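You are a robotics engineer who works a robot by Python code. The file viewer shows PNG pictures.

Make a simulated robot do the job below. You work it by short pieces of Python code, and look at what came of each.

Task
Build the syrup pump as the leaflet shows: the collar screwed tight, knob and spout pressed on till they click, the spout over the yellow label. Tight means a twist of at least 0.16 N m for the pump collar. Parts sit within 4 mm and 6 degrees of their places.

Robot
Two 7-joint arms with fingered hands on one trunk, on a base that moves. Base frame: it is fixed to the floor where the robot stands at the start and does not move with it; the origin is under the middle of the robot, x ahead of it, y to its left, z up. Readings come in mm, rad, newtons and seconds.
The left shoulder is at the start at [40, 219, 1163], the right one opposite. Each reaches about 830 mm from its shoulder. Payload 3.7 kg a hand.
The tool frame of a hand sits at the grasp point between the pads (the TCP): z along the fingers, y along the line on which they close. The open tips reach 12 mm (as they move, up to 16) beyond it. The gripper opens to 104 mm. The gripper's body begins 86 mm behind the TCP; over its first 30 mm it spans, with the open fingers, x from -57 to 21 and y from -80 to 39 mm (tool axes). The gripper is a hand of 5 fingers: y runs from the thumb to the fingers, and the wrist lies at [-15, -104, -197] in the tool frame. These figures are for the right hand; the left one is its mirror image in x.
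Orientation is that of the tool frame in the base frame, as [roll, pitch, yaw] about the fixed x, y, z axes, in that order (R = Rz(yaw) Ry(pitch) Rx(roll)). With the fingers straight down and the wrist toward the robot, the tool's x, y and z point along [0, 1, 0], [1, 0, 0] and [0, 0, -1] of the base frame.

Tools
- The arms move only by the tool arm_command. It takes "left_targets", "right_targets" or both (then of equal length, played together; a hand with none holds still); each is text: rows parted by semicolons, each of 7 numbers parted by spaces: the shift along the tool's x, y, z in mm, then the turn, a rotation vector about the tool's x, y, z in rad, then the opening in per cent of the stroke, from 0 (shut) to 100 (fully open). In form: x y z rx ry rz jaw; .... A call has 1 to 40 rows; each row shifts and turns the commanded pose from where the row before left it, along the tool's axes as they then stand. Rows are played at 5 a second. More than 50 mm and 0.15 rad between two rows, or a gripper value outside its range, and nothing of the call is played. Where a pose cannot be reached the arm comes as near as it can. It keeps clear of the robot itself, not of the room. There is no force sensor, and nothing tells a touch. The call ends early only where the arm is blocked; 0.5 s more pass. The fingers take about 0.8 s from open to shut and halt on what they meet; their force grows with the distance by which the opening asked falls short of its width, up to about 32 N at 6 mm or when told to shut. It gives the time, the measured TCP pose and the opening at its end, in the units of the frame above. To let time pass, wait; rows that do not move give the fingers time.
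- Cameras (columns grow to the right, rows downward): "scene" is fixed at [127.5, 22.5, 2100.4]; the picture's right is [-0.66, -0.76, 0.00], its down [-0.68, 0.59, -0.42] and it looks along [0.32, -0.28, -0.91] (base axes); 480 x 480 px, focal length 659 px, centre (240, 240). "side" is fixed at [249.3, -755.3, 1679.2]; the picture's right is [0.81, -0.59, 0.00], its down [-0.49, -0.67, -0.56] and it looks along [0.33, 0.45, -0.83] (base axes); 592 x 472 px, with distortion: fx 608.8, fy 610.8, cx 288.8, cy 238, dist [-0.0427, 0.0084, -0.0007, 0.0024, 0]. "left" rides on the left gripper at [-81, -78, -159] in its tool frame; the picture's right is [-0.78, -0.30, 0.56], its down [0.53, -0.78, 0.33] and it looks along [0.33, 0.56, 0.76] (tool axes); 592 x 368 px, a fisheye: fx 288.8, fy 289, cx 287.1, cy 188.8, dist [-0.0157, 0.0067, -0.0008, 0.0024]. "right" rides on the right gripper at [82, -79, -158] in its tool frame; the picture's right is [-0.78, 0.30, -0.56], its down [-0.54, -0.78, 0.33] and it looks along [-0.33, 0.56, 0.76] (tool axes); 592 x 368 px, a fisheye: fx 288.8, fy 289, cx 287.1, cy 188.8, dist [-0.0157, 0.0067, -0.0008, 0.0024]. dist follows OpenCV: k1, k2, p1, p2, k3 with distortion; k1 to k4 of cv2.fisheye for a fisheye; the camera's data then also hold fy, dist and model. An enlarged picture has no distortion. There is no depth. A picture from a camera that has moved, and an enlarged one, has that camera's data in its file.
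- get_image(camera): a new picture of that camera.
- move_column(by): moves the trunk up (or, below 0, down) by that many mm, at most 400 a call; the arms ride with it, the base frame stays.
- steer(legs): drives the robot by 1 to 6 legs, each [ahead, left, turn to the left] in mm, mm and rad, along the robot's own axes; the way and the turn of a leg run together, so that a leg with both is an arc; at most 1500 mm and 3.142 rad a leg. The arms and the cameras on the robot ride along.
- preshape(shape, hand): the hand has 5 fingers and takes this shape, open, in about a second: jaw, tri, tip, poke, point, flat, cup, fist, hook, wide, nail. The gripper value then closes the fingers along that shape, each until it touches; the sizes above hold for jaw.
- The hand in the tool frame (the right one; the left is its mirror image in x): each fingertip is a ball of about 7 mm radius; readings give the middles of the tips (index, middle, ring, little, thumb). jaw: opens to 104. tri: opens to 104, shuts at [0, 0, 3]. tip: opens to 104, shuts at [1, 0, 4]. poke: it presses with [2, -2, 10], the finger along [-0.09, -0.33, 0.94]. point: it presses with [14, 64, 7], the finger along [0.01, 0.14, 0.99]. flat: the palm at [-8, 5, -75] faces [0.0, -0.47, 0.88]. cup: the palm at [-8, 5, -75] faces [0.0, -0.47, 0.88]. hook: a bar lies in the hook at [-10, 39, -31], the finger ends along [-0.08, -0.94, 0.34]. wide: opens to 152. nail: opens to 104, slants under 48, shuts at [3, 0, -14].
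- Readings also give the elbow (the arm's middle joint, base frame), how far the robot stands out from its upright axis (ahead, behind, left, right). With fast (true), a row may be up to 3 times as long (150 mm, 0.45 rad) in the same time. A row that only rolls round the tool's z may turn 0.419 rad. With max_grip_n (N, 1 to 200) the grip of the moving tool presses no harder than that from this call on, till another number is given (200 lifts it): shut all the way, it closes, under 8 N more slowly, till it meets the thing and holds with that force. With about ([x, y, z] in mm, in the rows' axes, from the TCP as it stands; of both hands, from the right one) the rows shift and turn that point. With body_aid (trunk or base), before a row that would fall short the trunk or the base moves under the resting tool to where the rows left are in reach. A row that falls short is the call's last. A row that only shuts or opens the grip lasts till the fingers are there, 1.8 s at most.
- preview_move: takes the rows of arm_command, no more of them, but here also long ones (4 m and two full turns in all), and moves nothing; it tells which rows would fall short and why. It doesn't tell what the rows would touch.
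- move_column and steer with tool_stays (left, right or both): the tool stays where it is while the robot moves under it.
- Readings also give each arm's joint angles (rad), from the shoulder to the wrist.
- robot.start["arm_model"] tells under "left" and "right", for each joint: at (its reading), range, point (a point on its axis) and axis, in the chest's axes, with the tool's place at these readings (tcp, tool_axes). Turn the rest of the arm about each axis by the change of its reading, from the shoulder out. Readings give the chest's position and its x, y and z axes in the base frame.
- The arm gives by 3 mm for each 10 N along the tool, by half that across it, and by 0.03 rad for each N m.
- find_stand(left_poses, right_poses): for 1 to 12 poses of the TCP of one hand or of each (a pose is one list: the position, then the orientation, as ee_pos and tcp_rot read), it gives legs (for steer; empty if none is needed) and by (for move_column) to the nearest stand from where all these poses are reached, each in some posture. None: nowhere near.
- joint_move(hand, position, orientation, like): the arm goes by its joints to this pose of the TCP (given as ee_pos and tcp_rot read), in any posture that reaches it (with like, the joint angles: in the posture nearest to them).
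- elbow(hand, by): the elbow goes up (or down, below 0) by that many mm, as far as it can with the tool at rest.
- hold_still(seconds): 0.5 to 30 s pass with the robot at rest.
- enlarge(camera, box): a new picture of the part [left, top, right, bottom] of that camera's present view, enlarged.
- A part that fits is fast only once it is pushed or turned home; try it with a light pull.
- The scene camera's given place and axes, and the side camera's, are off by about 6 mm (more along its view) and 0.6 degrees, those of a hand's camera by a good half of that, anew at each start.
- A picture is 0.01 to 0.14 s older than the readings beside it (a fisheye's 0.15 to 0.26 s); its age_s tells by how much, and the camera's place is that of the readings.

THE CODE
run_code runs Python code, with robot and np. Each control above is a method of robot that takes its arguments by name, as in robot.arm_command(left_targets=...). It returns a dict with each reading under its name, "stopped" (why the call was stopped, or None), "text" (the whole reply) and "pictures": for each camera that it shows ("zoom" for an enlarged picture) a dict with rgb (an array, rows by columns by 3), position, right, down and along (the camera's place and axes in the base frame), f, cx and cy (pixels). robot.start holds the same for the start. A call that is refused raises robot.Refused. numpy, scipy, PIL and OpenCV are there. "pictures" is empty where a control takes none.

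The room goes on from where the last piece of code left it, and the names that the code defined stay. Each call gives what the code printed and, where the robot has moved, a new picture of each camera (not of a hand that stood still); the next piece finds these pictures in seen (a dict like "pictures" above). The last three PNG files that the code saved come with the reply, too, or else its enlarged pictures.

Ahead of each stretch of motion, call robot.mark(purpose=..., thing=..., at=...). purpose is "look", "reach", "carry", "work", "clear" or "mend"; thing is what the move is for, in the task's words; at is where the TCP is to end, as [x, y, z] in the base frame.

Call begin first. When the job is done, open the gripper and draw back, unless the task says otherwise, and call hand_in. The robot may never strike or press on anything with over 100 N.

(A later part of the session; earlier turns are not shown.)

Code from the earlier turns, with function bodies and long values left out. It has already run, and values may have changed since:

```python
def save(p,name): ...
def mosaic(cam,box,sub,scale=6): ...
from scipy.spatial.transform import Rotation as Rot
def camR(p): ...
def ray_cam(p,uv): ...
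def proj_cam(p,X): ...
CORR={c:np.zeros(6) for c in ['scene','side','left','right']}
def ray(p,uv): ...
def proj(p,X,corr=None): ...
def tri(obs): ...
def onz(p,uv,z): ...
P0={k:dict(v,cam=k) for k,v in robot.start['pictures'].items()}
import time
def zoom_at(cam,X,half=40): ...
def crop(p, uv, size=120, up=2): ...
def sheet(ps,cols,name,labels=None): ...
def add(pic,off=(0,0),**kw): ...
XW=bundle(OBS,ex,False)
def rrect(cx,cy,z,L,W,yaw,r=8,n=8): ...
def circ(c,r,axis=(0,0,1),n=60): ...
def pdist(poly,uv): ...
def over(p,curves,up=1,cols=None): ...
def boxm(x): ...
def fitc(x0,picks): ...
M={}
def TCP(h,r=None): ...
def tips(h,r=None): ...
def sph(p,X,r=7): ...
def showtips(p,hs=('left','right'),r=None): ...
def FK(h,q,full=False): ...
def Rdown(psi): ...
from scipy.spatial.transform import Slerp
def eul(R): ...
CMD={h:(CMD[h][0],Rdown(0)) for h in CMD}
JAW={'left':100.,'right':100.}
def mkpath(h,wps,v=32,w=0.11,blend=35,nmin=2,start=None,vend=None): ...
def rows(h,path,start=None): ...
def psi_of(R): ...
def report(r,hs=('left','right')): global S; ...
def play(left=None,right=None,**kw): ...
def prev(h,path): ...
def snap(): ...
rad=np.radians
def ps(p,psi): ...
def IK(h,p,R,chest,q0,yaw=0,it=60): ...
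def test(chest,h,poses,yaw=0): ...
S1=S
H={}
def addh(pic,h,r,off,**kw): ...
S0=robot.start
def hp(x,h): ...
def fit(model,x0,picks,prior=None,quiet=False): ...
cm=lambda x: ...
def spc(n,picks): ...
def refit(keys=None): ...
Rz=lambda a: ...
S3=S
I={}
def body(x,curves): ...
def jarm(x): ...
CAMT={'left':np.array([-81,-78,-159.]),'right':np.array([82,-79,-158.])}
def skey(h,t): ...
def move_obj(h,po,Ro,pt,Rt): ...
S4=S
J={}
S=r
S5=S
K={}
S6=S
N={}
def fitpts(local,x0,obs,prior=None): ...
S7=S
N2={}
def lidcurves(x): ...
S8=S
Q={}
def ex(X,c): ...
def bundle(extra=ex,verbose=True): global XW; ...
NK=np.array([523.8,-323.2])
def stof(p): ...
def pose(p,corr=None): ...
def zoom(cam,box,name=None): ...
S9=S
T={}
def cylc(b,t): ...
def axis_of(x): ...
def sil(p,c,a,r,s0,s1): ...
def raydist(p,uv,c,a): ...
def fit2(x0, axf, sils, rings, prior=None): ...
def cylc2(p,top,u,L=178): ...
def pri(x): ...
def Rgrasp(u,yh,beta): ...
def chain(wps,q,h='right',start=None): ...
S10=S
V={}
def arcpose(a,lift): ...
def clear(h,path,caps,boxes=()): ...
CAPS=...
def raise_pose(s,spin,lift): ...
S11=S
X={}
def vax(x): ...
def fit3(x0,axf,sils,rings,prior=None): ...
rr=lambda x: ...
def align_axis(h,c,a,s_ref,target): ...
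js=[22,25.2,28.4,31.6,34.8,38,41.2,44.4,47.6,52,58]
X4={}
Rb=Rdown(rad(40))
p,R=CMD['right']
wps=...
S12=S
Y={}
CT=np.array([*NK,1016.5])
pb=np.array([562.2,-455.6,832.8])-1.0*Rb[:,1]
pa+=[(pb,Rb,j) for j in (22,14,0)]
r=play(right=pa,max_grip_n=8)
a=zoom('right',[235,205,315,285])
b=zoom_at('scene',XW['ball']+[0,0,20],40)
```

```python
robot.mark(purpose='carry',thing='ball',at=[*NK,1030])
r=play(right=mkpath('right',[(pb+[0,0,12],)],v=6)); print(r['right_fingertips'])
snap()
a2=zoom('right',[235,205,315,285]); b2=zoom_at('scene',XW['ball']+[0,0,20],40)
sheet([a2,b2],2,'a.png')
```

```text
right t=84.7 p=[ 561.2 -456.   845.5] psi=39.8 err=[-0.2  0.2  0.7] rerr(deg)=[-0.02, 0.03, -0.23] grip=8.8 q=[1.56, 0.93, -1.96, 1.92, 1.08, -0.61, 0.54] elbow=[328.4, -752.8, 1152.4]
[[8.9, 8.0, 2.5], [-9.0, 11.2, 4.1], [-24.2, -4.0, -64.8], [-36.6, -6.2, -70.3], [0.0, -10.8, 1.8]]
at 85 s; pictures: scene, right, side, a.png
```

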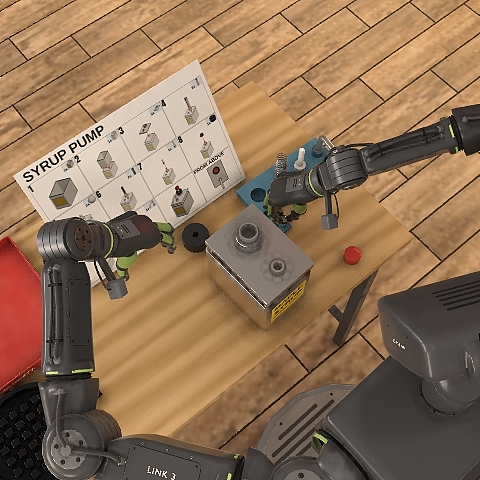

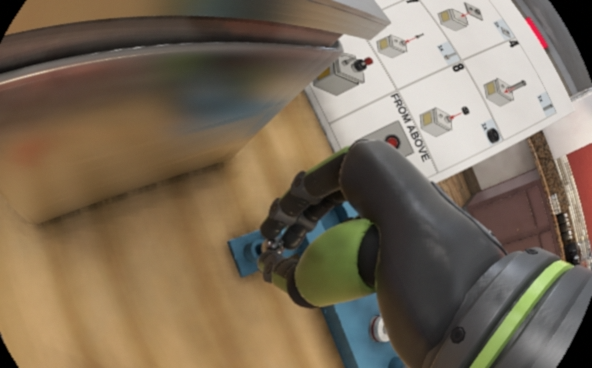

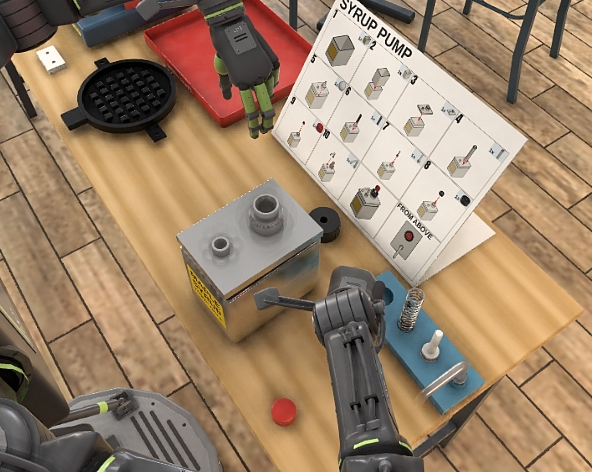

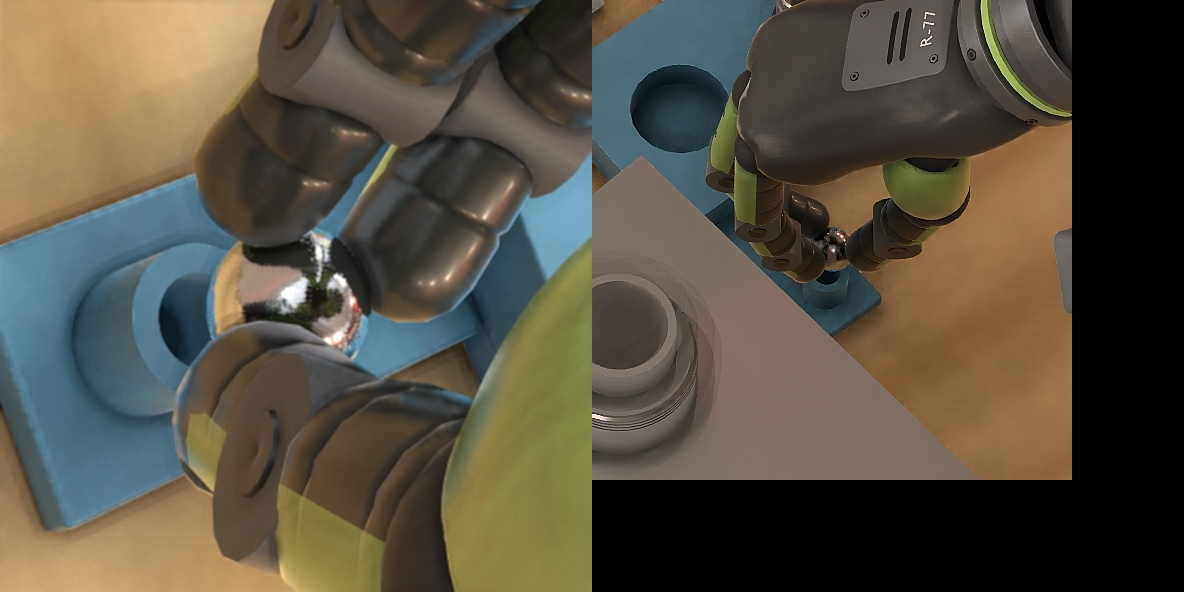

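```python
def campose_tool(h):
    # nominal (calibrated) camera pose in the tool frame
    ps_=[(TCP(h,st),p) for st,p in ([(S0,P0['right']),(S3,I['r']),(S8,Q['r']),(S9,T['r']),(S10,V['r']),(S11,X['r']),(S12,Y['r'])] if h=='right' else [(S0,P0['left']),(S1,H['l1']),(S3,I['l']),(S4,J['l']),(S5,K['l']),(S6,N['l']),(S7,N2['l']),(S8,Q['l'])])]
    o=np.mean([R.T@(p['position']-t) for (t,R),p in ps_],0); Rm=Rot.from_matrix([R.T@camR(p) for (t,R),p in ps_]).mean().as_matrix(); c=CORR[h]
    return o+Rm@c[:3],Rm@Rot.from_rotvec(c[3:]).as_matrix()
CT_={h:campose_tool(h) for h in CAMT}; print(CT_['right'][0],CT_['left'][0])
def intool(p):
    q=dict(p); q['fix']=CT_[p['cam']]; return q
def atcmd(p,T=None):
    t,R=T or CMD[p['cam']]; q=dict(p); o,Rc_=CT_[p['cam']]; q['fix']=(t+R@o,R@Rc_); return q
t,R=CMD['right']
Xb,e=tri([(atcmd(a2),(290,305)),(b2,(833-592,247))]); print(Xb,e,R.T@(Xb-t))
o,d=ray(intool(a2),(290,305)); print([ (o+d*s) for s in (190,195,200)], a2['f']*7.8/82)
```

```text
[  78.1  -73.1 -161.6] [ -83.3  -74.5 -157.4]
[ 562.1 -457.   842.1] [0.2, 0.2] [-1.  -0.   2.7]
[array([ 1.8, -2.4, -2.6]), array([-0.2, -0.6,  1.6]), array([-2.2,  1.3,  5.8])] 191.27121951219513
at 85 s; pictures: none, as the robot has not moved
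```

```python
bl=np.array([-0.7,-0.3,2.3]); pd=np.array([*NK,1026.5])-Rb@bl+[0.2,-0.8,0]
pa=mkpath('right',[((560,-456,1055),),(pd+[0,0,26],),(pd,)],v=26,blend=45)
print(clear('right',pa[:-4],CAPS))
r=play(right=pa); print(r['right_fingertips'])
snap()
a=zoom('right',[235,205,315,285]); b=zoom_at('scene',[*NK,1020],40); c=zoom_at('left',[*NK,1020],50)
sheet([over(p,[circ(CT,15),sph(p,np.array([*NK,1026.5]),7.8)]) for p in (atcmd(a),b,c)],2,'a.png')
```

```text
{'spring': (np.float64(34.4), 0, 17), 'piston': (np.float64(82.4), 0, 17), 'spout': (np.float64(133.9), 0, 18), 'spout2': (np.float64(114.6), 0, 19), 'cyl': (np.float64(28.7), 11, 0), 'pump': (np.float64(25.3), 3, 6), 'leaf': (np.float64(117.5), 0, 4)}
right t=88.3 p=[ 524.7 -322.8 1030.1] psi=39.8 err=[0.9 0.5 1.3] rerr(deg)=[-0.02, 0.03, -0.23] grip=0.0 q=[1.97, 0.63, -1.82, 2.05, 1.38, -0.95, 0.85] elbow=[370.3, -687.0, 1264.8]
[[9.5, 2.4, 3.7], [-9.1, 1.8, 3.3], [-25.9, -5.0, -64.5], [-37.1, -5.1, -70.1], [-0.3, -4.1, 2.1]]
at 88 s; pictures: scene, right, side, a.png
```

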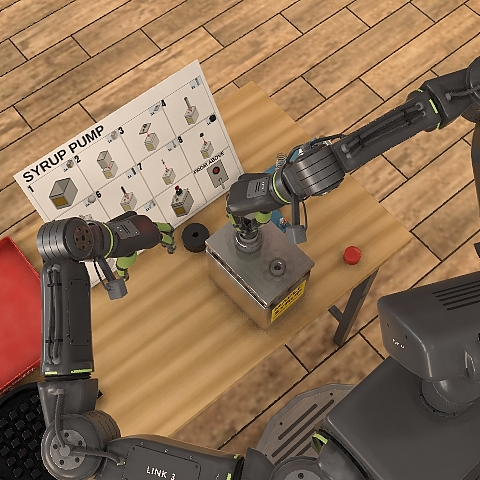

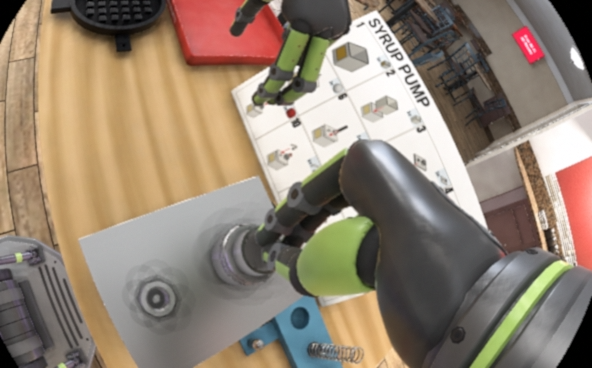

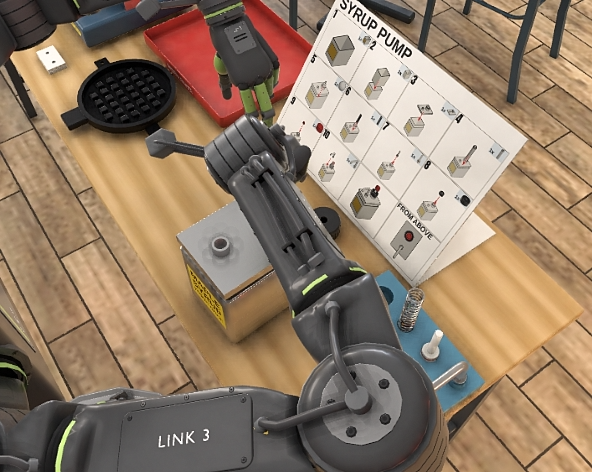

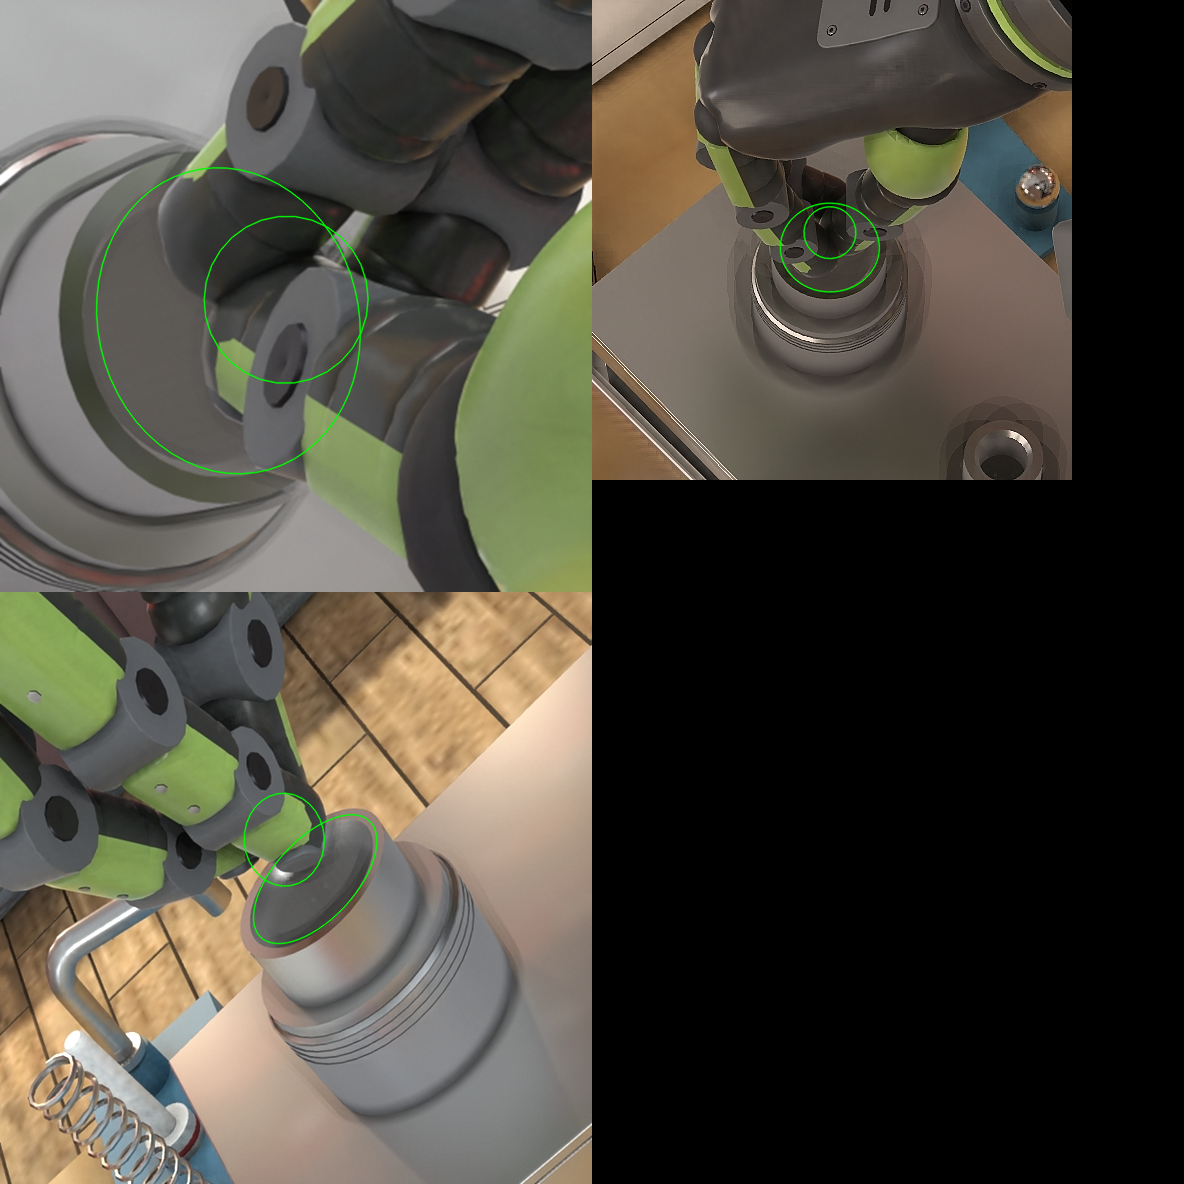

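```python
a=zoom_at('right',XW['ball'],30); b=zoom_at('scene',XW['ball'],40)
sheet([over(p,[sph(p,XW['ball'],7.8)]) for p in (atcmd(a),b)],2,'a.png')
pb=np.array([562.2,-455.6,828.6])-1.2*Rb[:,1]
robot.mark(purpose='mend',thing='ball',at=pb.tolist())
p,R=CMD['right']
pa=mkpath('right',[(p+[0,0,28],R,12),((560,-456,1050),R,34),(pb+[0,0,30],R,36),(pb,R,30)],v=30,blend=45)
print(clear('right',pa[4:],CAPS),[np.round(x[0]) for x in pa[-6:]])
```

```text
{'spring': (np.float64(30.6), 10, 13), 'piston': (np.float64(79.7), 10, 13), 'spout': (np.float64(124.8), 10, 18), 'spout2': (np.float64(100.5), 10, 19), 'cyl': (np.float64(61.0), 0, 0), 'pump': (np.float64(25.4), 6, 6), 'leaf': (np.float64(104.8), 10, 4)} [array([ 561., -456.,  942.]), array([ 561., -456.,  912.]), array([ 561., -456.,  875.]), array([ 561., -456.,  849.]), array([ 561., -456.,  835.]), array([ 561., -456.,  829.])]
at 88 s; pictures: a.png
```

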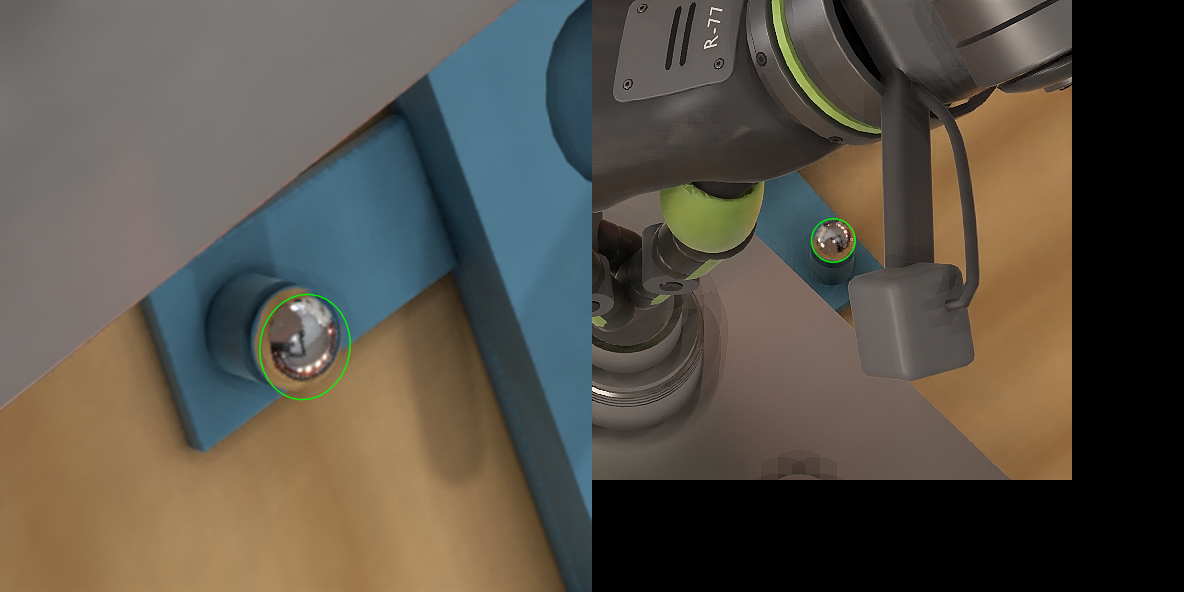

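```python
pa=mkpath('right',[(p+[0,0,28],R,12),((560,-456,1050),R,34),(pb+[0,0,22],R,34)],v=30,blend=45)[:-1]
JAW['right']=34
pa+=mkpath('right',[(pb,R,30)],v=10,start=(pa[-1][0],R))
pa+=[(pb,Rb,j) for j in (22,15,9,9,9)]
r=play(right=pa,max_grip_n=5); print(r['right_fingertips'])
snap()
a=zoom('right',[235,205,315,285]); b=zoom_at('scene',XW['ball']+[0,0,20],40)
r=play(right=mkpath('right',[(pb+[0,0,12],)],v=5)); print(r['right_fingertips'])
snap()
a2=zoom('right',[235,205,315,285]); b2=zoom_at('scene',XW['ball']+[0,0,20],40)
sheet([a,b,a2,b2],2,'a.png')
```

```text
right t=94.6 p=[ 561.8 -456.5  827.8] psi=39.9 err=[ 0.5 -0.1 -0.8] rerr(deg)=[-0.06, 0.07, -0.05] grip=13.9 q=[1.54, 0.92, -1.99, 1.89, 1.04, -0.57, 0.57] elbow=[331.7, -749.2, 1148.4]
[[8.6, 13.2, 2.6], [-9.5, 12.9, 3.0], [-25.4, -7.3, -62.0], [-36.1, -7.8, -67.0], [0.0, -11.9, 2.1]]
right t=95.8 p=[ 559.9 -456.4  841.7] psi=39.9 err=[-1.4 -0.   1.1] rerr(deg)=[-0.06, 0.07, -0.05] grip=13.7 q=[1.57, 0.92, -1.98, 1.91, 1.08, -0.59, 0.55] elbow=[332.2, -754.1, 1155.9]
[[8.6, 13.2, 2.6], [-9.5, 12.9, 3.0], [-24.8, -5.8, -64.3], [-36.8, -6.2, -68.7], [0.0, -11.9, 2.1]]
at 96 s; pictures: scene, right, side, a.png
```

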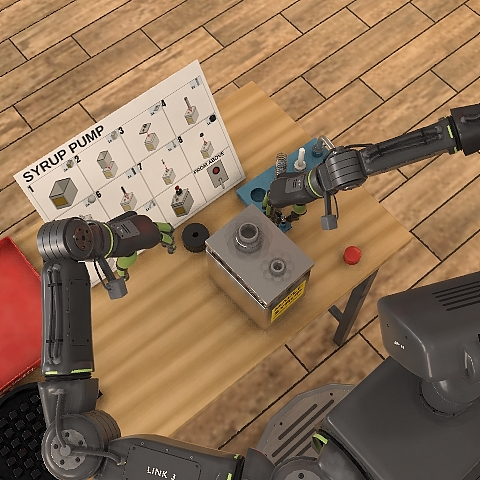

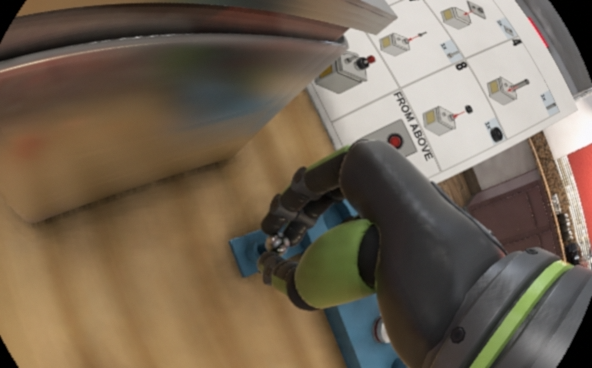

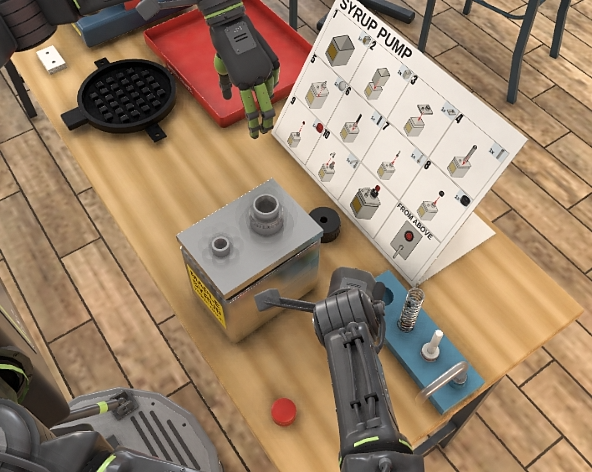

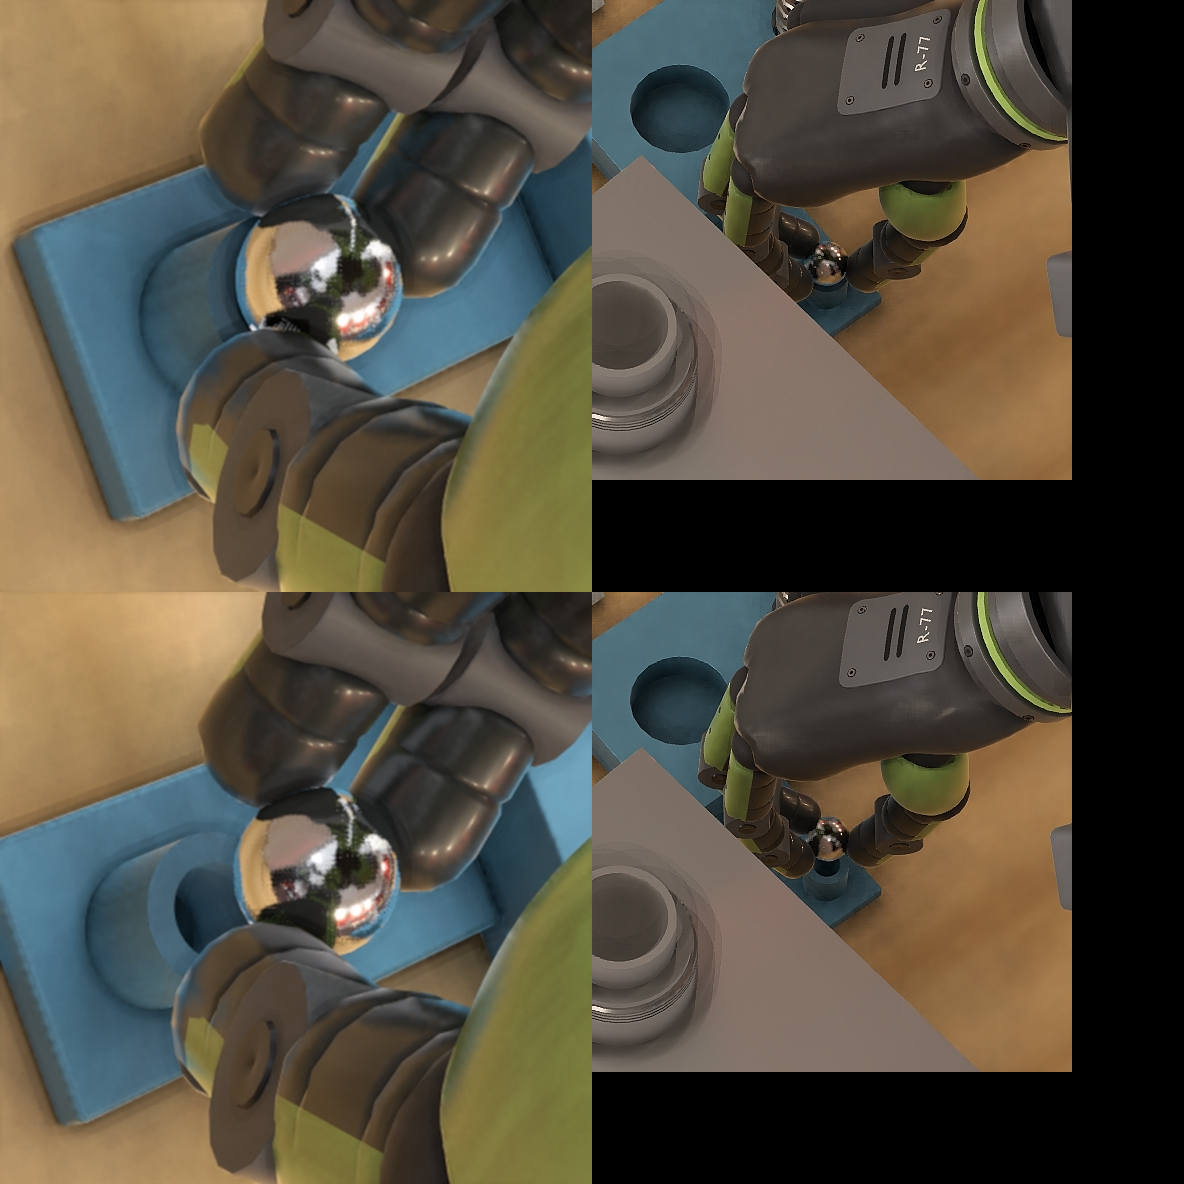

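```python
time.sleep(2); r=snap(); print(r['time_s'],r['right_grip_width'],r['right_fingertips'])
a3=zoom('right',[235,205,315,285])
dif=np.abs(a3['rgb'].astype(float)-a2['rgb'])[190:370,230:410].mean(); print('diff',dif)
t,R=CMD['right']; Xb,e=tri([(atcmd(a2),(317,870-592)),(b2,(828-592,838-592))]); bl=R.T@(Xb-t); print(bl,e)
if r['right_grip_width']>12.5 and dif<12:
    robot.mark(purpose='carry',thing='ball',at=[*NK,1028])
    pd=np.array([*NK,1028.5])-Rb@[0,1,0]+[0.2,-0.8,0]
    pa=mkpath('right',[((560,-456,1055),),(pd+[0,0,26],),(pd,)],v=22,blend=45)
    r=play(right=pa); print(r['right_fingertips'])
    snap()
    a=zoom('right',[235,205,315,285]); b=zoom_at('scene',[*NK,1020],40); c=zoom_at('left',[*NK,1020],50)
    sheet([over(p,[circ(CT,15),sph(p,np.array([*NK,1031]),7.8)]) for p in (atcmd(a),b,c)],2,'a.png')
else: sheet([a2,a3],2,'a.png')
```

```text
Traceback (most recent call last):
  File "code70", line 2, in <module>
    time.sleep(2); r=snap(); print(r['time_s'],r['right_grip_width'],r['right_fingertips'])
                                   ~^^^^^^^^^^
KeyError: 'time_s'
at 96 s; pictures: none, as the robot has not moved
```

```python
snap()
a3=zoom('right',[235,205,315,285])
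dif=np.abs(a3['rgb'].astype(float)-a2['rgb'])[190:370,230:410].mean(); print('diff',dif)
t,R=CMD['right']; Xb,e=tri([(atcmd(a2),(317,870-592)),(b2,(828-592,838-592))]); bl=R.T@(Xb-t); print(bl,e)
if dif<8:
    robot.mark(purpose='carry',thing='ball',at=[*NK,1028])
    pd=np.array([*NK,1028.5])-Rb@[0,1,0]+[0.2,-0.8,0]
    pa=mkpath('right',[((560,-456,1055),),(pd+[0,0,26],),(pd,)],v=22,blend=45)
    r=play(right=pa); print(r['right_fingertips'])
    snap()
    a=zoom('right',[235,205,315,285]); b=zoom_at('scene',[*NK,1020],40); c=zoom_at('left',[*NK,1020],50)
    sheet([over(p,[circ(CT,15),sph(p,np.array([*NK,1031]),7.8)]) for p in (atcmd(a),b,c)],2,'a.png')
else: sheet([a2,a3],2,'a.png')
```

```text
diff 1.5381275720164609
[-1.   2.  -1.3] [0.4, 0.4]
right t=100.1 p=[ 523.7 -322.9 1030.6] psi=39.9 err=[0.5 1.7 2.1] rerr(deg)=[-0.06, 0.07, -0.11] grip=13.7 q=[1.99, 0.63, -1.82, 2.05, 1.39, -0.94, 0.85] elbow=[371.6, -678.3, 1265.5]
[[8.6, 13.2, 2.6], [-9.5, 12.9, 3.0], [-24.8, -5.8, -64.3], [-36.8, -6.2, -68.7], [0.0, -11.9, 2.1]]
at 100 s; pictures: scene, right, side, a.png
```

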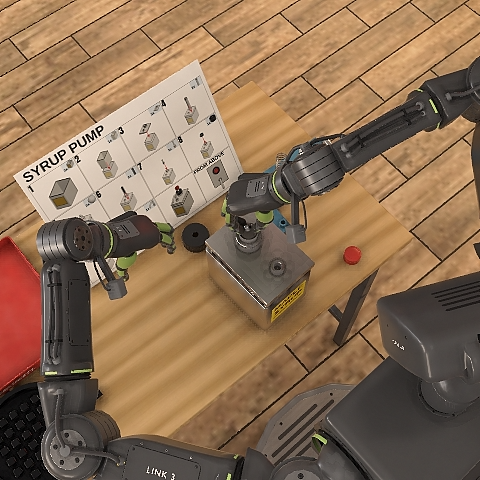

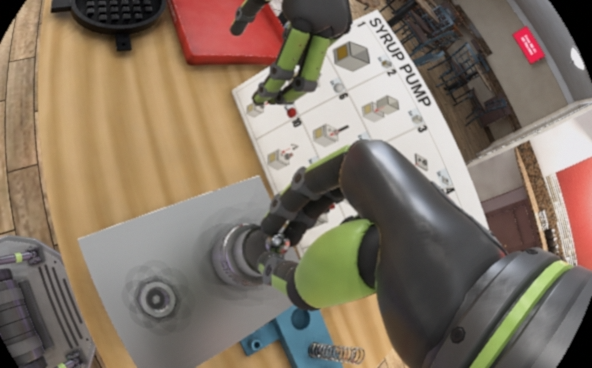

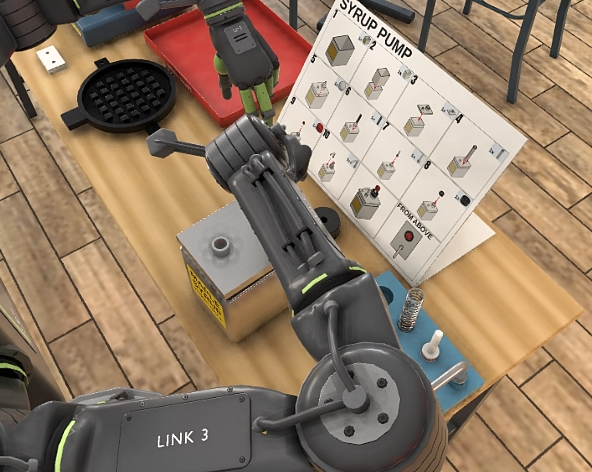

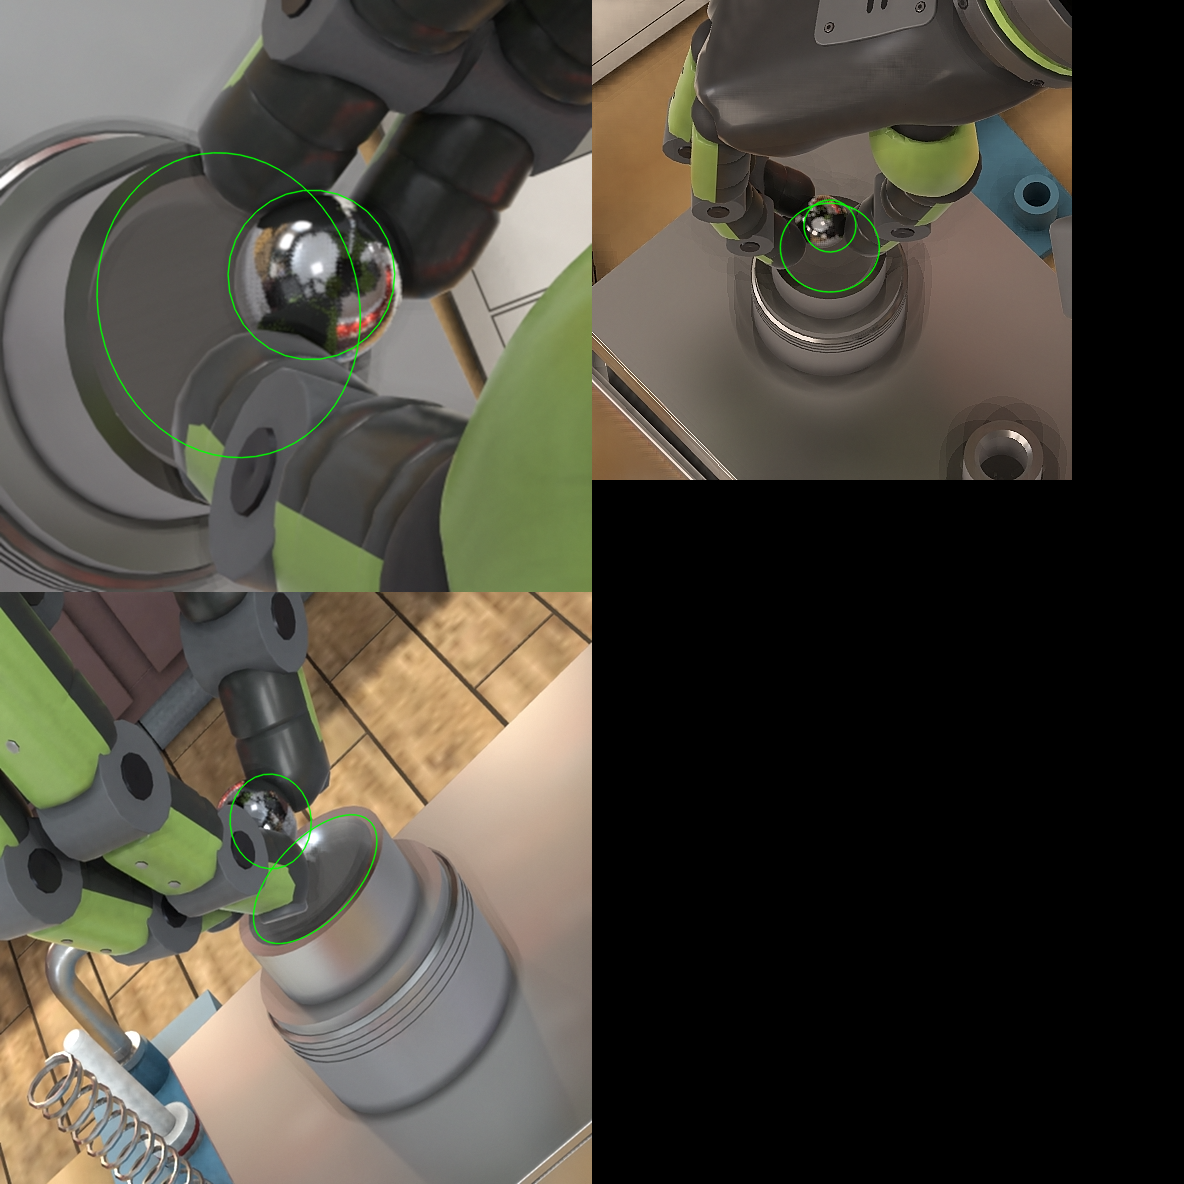

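```python
p,R=CMD['right']; p2=p+[-0.8,-0.3,-1.5]
pa=[(p2,R,9),(p2,R,16),(p2,R,19.5),(p2,R,23),(p2,R,27),(p2,R,33)]
r=play(right=pa); print(r['right_fingertips'])
snap()
a=zoom('right',[215,195,315,295]); b=zoom_at('scene',[*NK,1020],40); c=zoom_at('left',[*NK,1020],50)
sheet([a,b,c],2,'a.png')
```

```text
right t=102.2 p=[ 523.7 -323.  1029.9] psi=39.8 err=[1.3 1.9 2.9] rerr(deg)=[-0.02, 0.03, -0.17] grip=35.0 q=[1.98, 0.63, -1.82, 2.05, 1.39, -0.94, 0.85] elbow=[369.8, -683.7, 1266.3]
[[8.5, 23.6, 3.9], [-8.4, 23.2, 3.9], [-25.3, -7.0, -56.5], [-37.1, -7.8, -62.1], [0.4, -25.4, 3.5]]
at 102 s; pictures: scene, right, side, a.png
```

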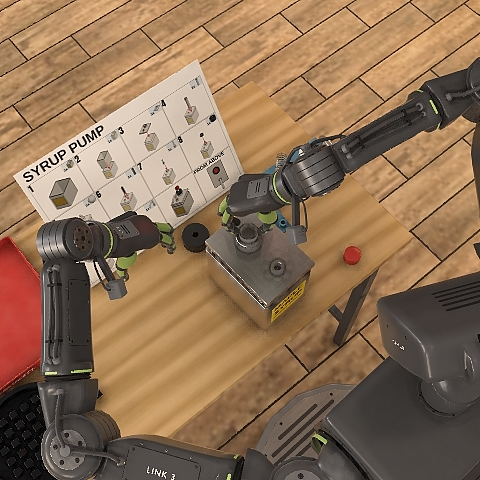

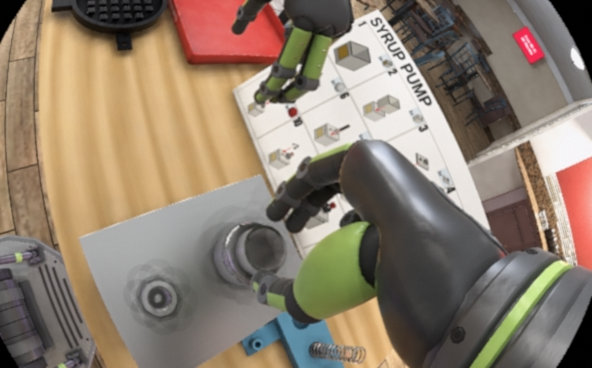

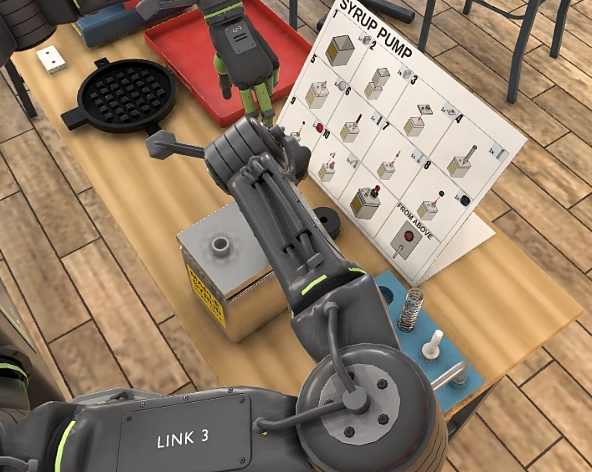

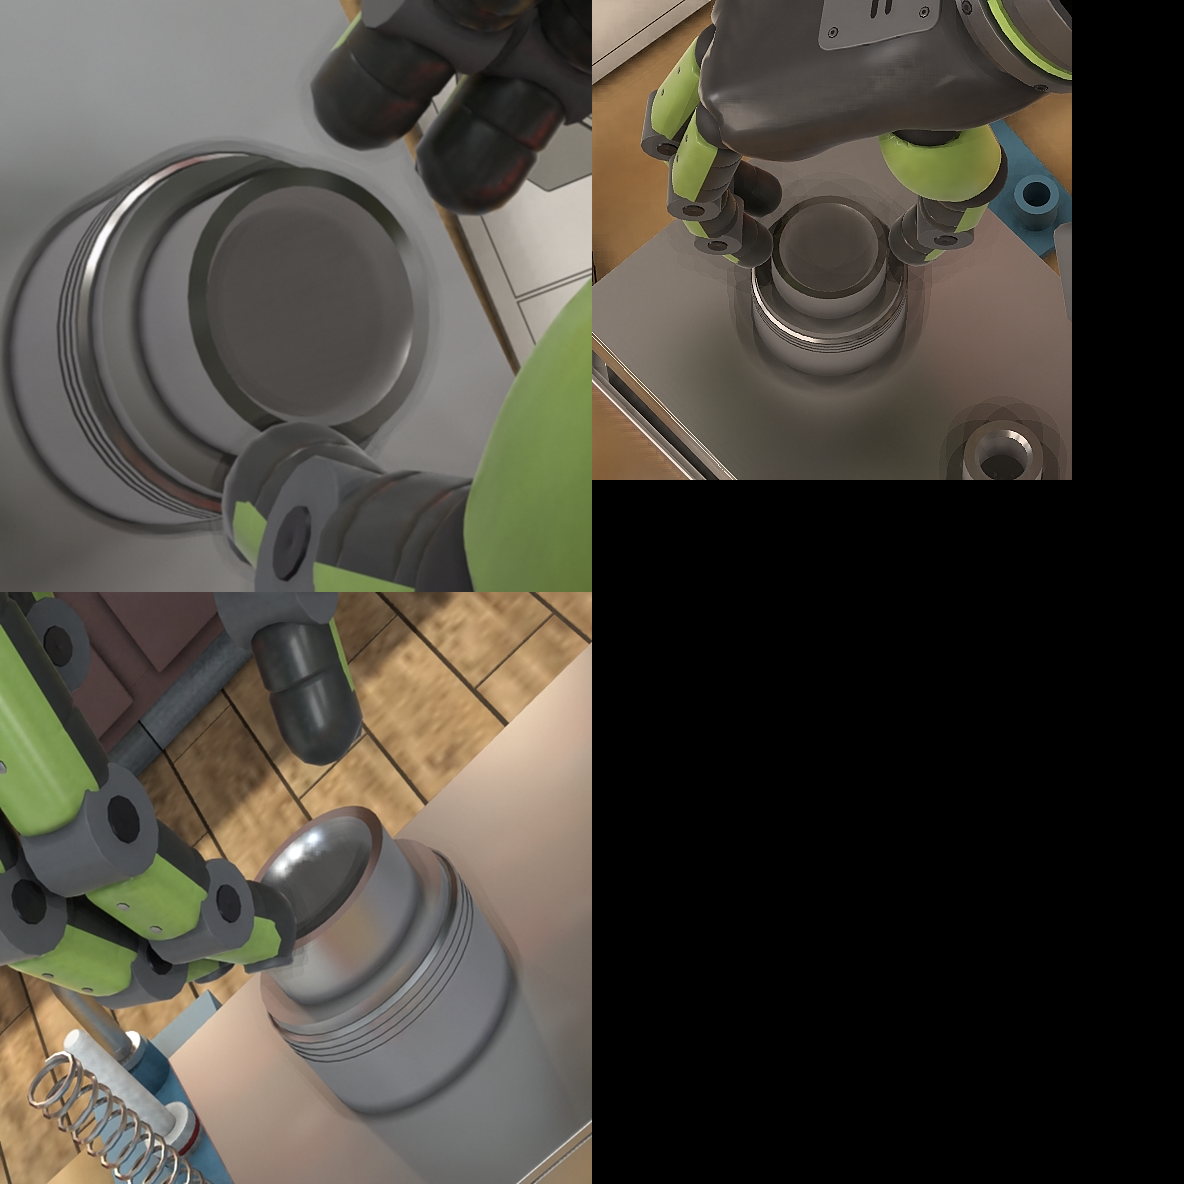

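```python
Rs=Rdown(rad(10)); psp=np.array([643.6,-520.2,909.5])
robot.mark(purpose='reach',thing='spring',at=psp.tolist())
pv=np.r_[NK,0]-Rs@CT_['right'][0]; pv[2]=1040
p,R=CMD['right']
r=play(right=mkpath('right',[(p+[8,-6,20],R,38),(pv,Rs,44)],v=28,blend=15))
snap()
a=zoom_at('right',[*NK,950],32); b=zoom('side',[150,160,380,350])
sheet([a,b],2,'a.png')
```

```text
right t=104.3 p=[ 610.7 -388.4 1040.4] psi=10.3 err=[ 1.4 -0.9  0.4] rerr(deg)=[-0.09, 0.19, 0.27] grip=45.3 q=[2.01, 0.62, -1.88, 1.84, 1.31, -1.11, 1.14] elbow=[369.9, -679.7, 1271.8]
at 104 s; pictures: scene, right, side, a.png
```

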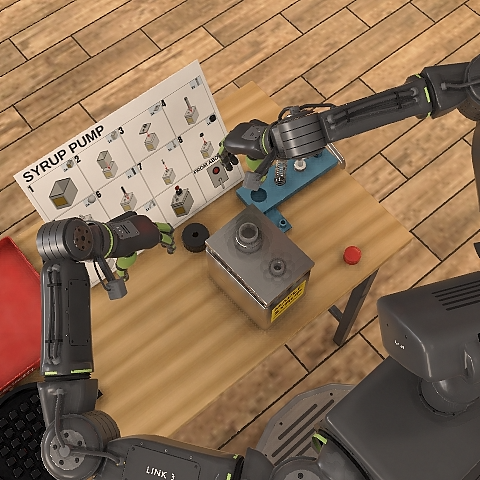

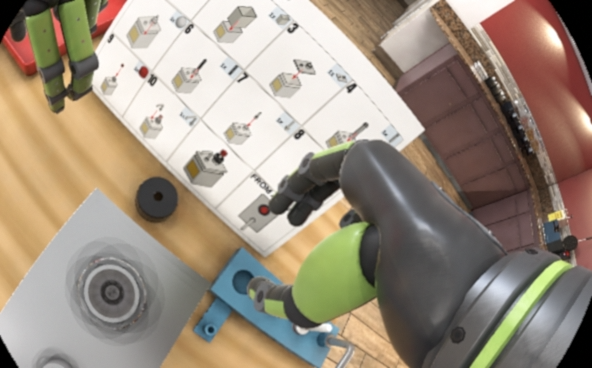

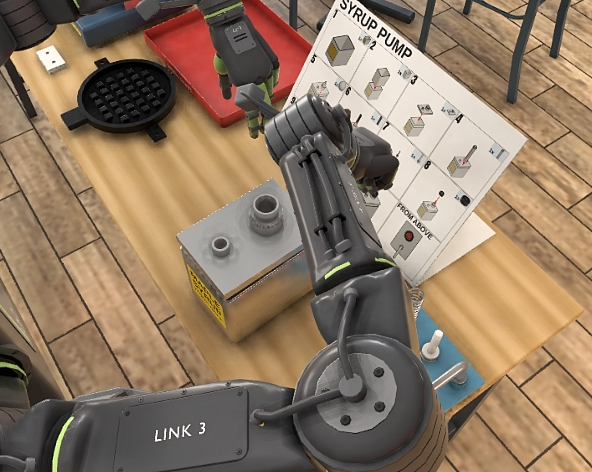

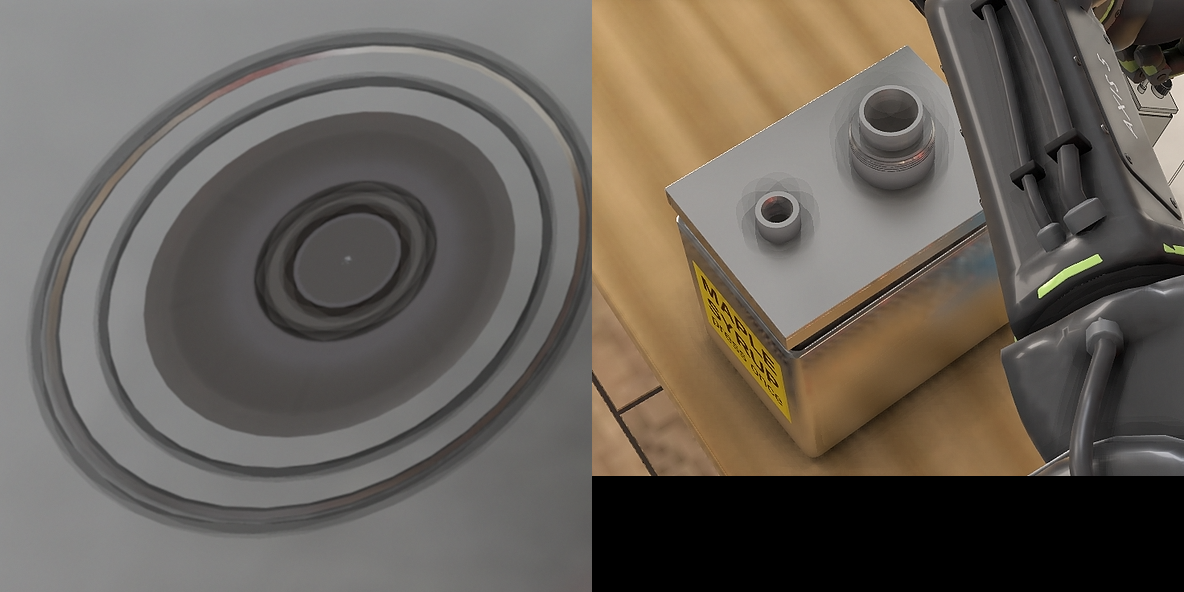

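```python
a=zoom_at('scene',[643,-545,870],40); c=zoom_at('left',[643,-545,870],35)
cs=[circ(M[k][:3],M[k][3]) for k in ['spr_top','spr_hole','pis_top','pis_head','spout_fl']]
sheet([over(a,cs),over(c,cs)],2,'a.png')
```

```text
at 104 s; pictures: a.png
```

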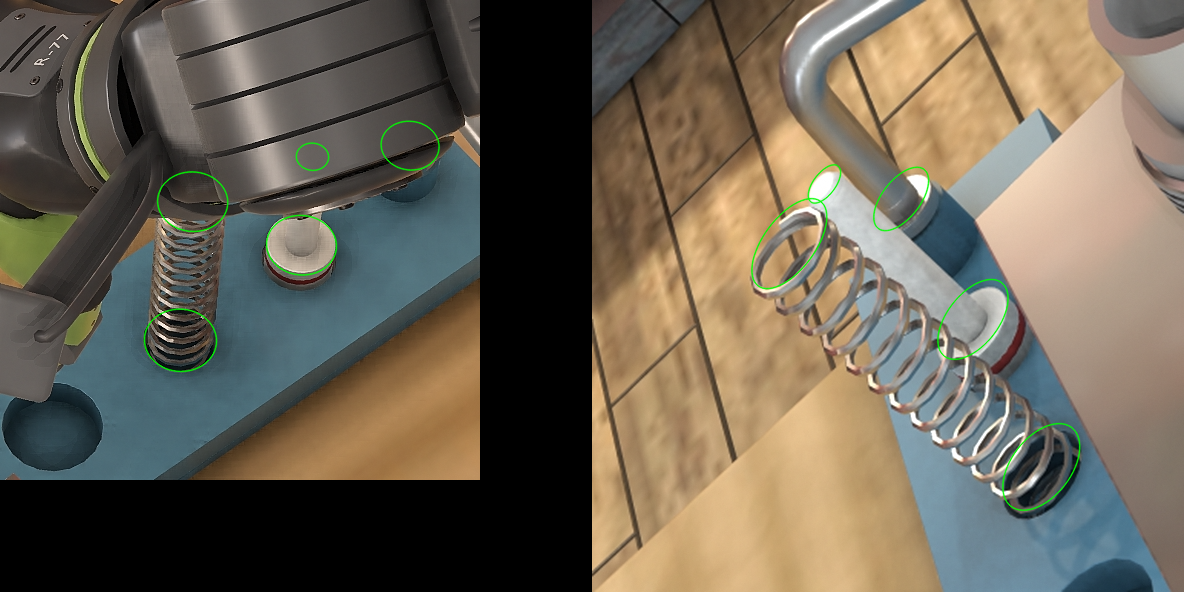

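```python
psp=np.array([643.6,-520.6,906.5])-0.8*Rs[:,1]
pa=mkpath('right',[(psp+[0,0,75],Rs,46),(psp,Rs,42)],v=26,blend=35)
pa+=[(psp,Rs,j) for j in (34,26,17,17)]
r=play(right=pa,max_grip_n=10); print(r['right_fingertips'])
snap()
a=zoom('right',[185,195,315,305]); b=zoom_at('scene',[643,-520,880],40); c=zoom_at('left',[643,-520,880],35)
sheet([over(p,cs[:2]) for p in (atcmd(a),b,c)],2,'a.png')
```

```text
right t=109.1 p=[ 643.4 -521.3  907.3] psi=9.7 err=[ 0.6 -0.6  0.8] rerr(deg)=[-0.15, 0.18, -0.31] grip=21.7 q=[1.77, 0.88, -2.03, 1.74, 1.1, -0.79, 0.95] elbow=[334.9, -746.2, 1195.2]
[[8.8, 17.0, 4.6], [-8.9, 16.6, 3.4], [-25.7, -6.4, -61.5], [-36.6, -7.4, -67.0], [-0.6, -17.0, 2.3]]
at 109 s; pictures: scene, right, side, a.png
```

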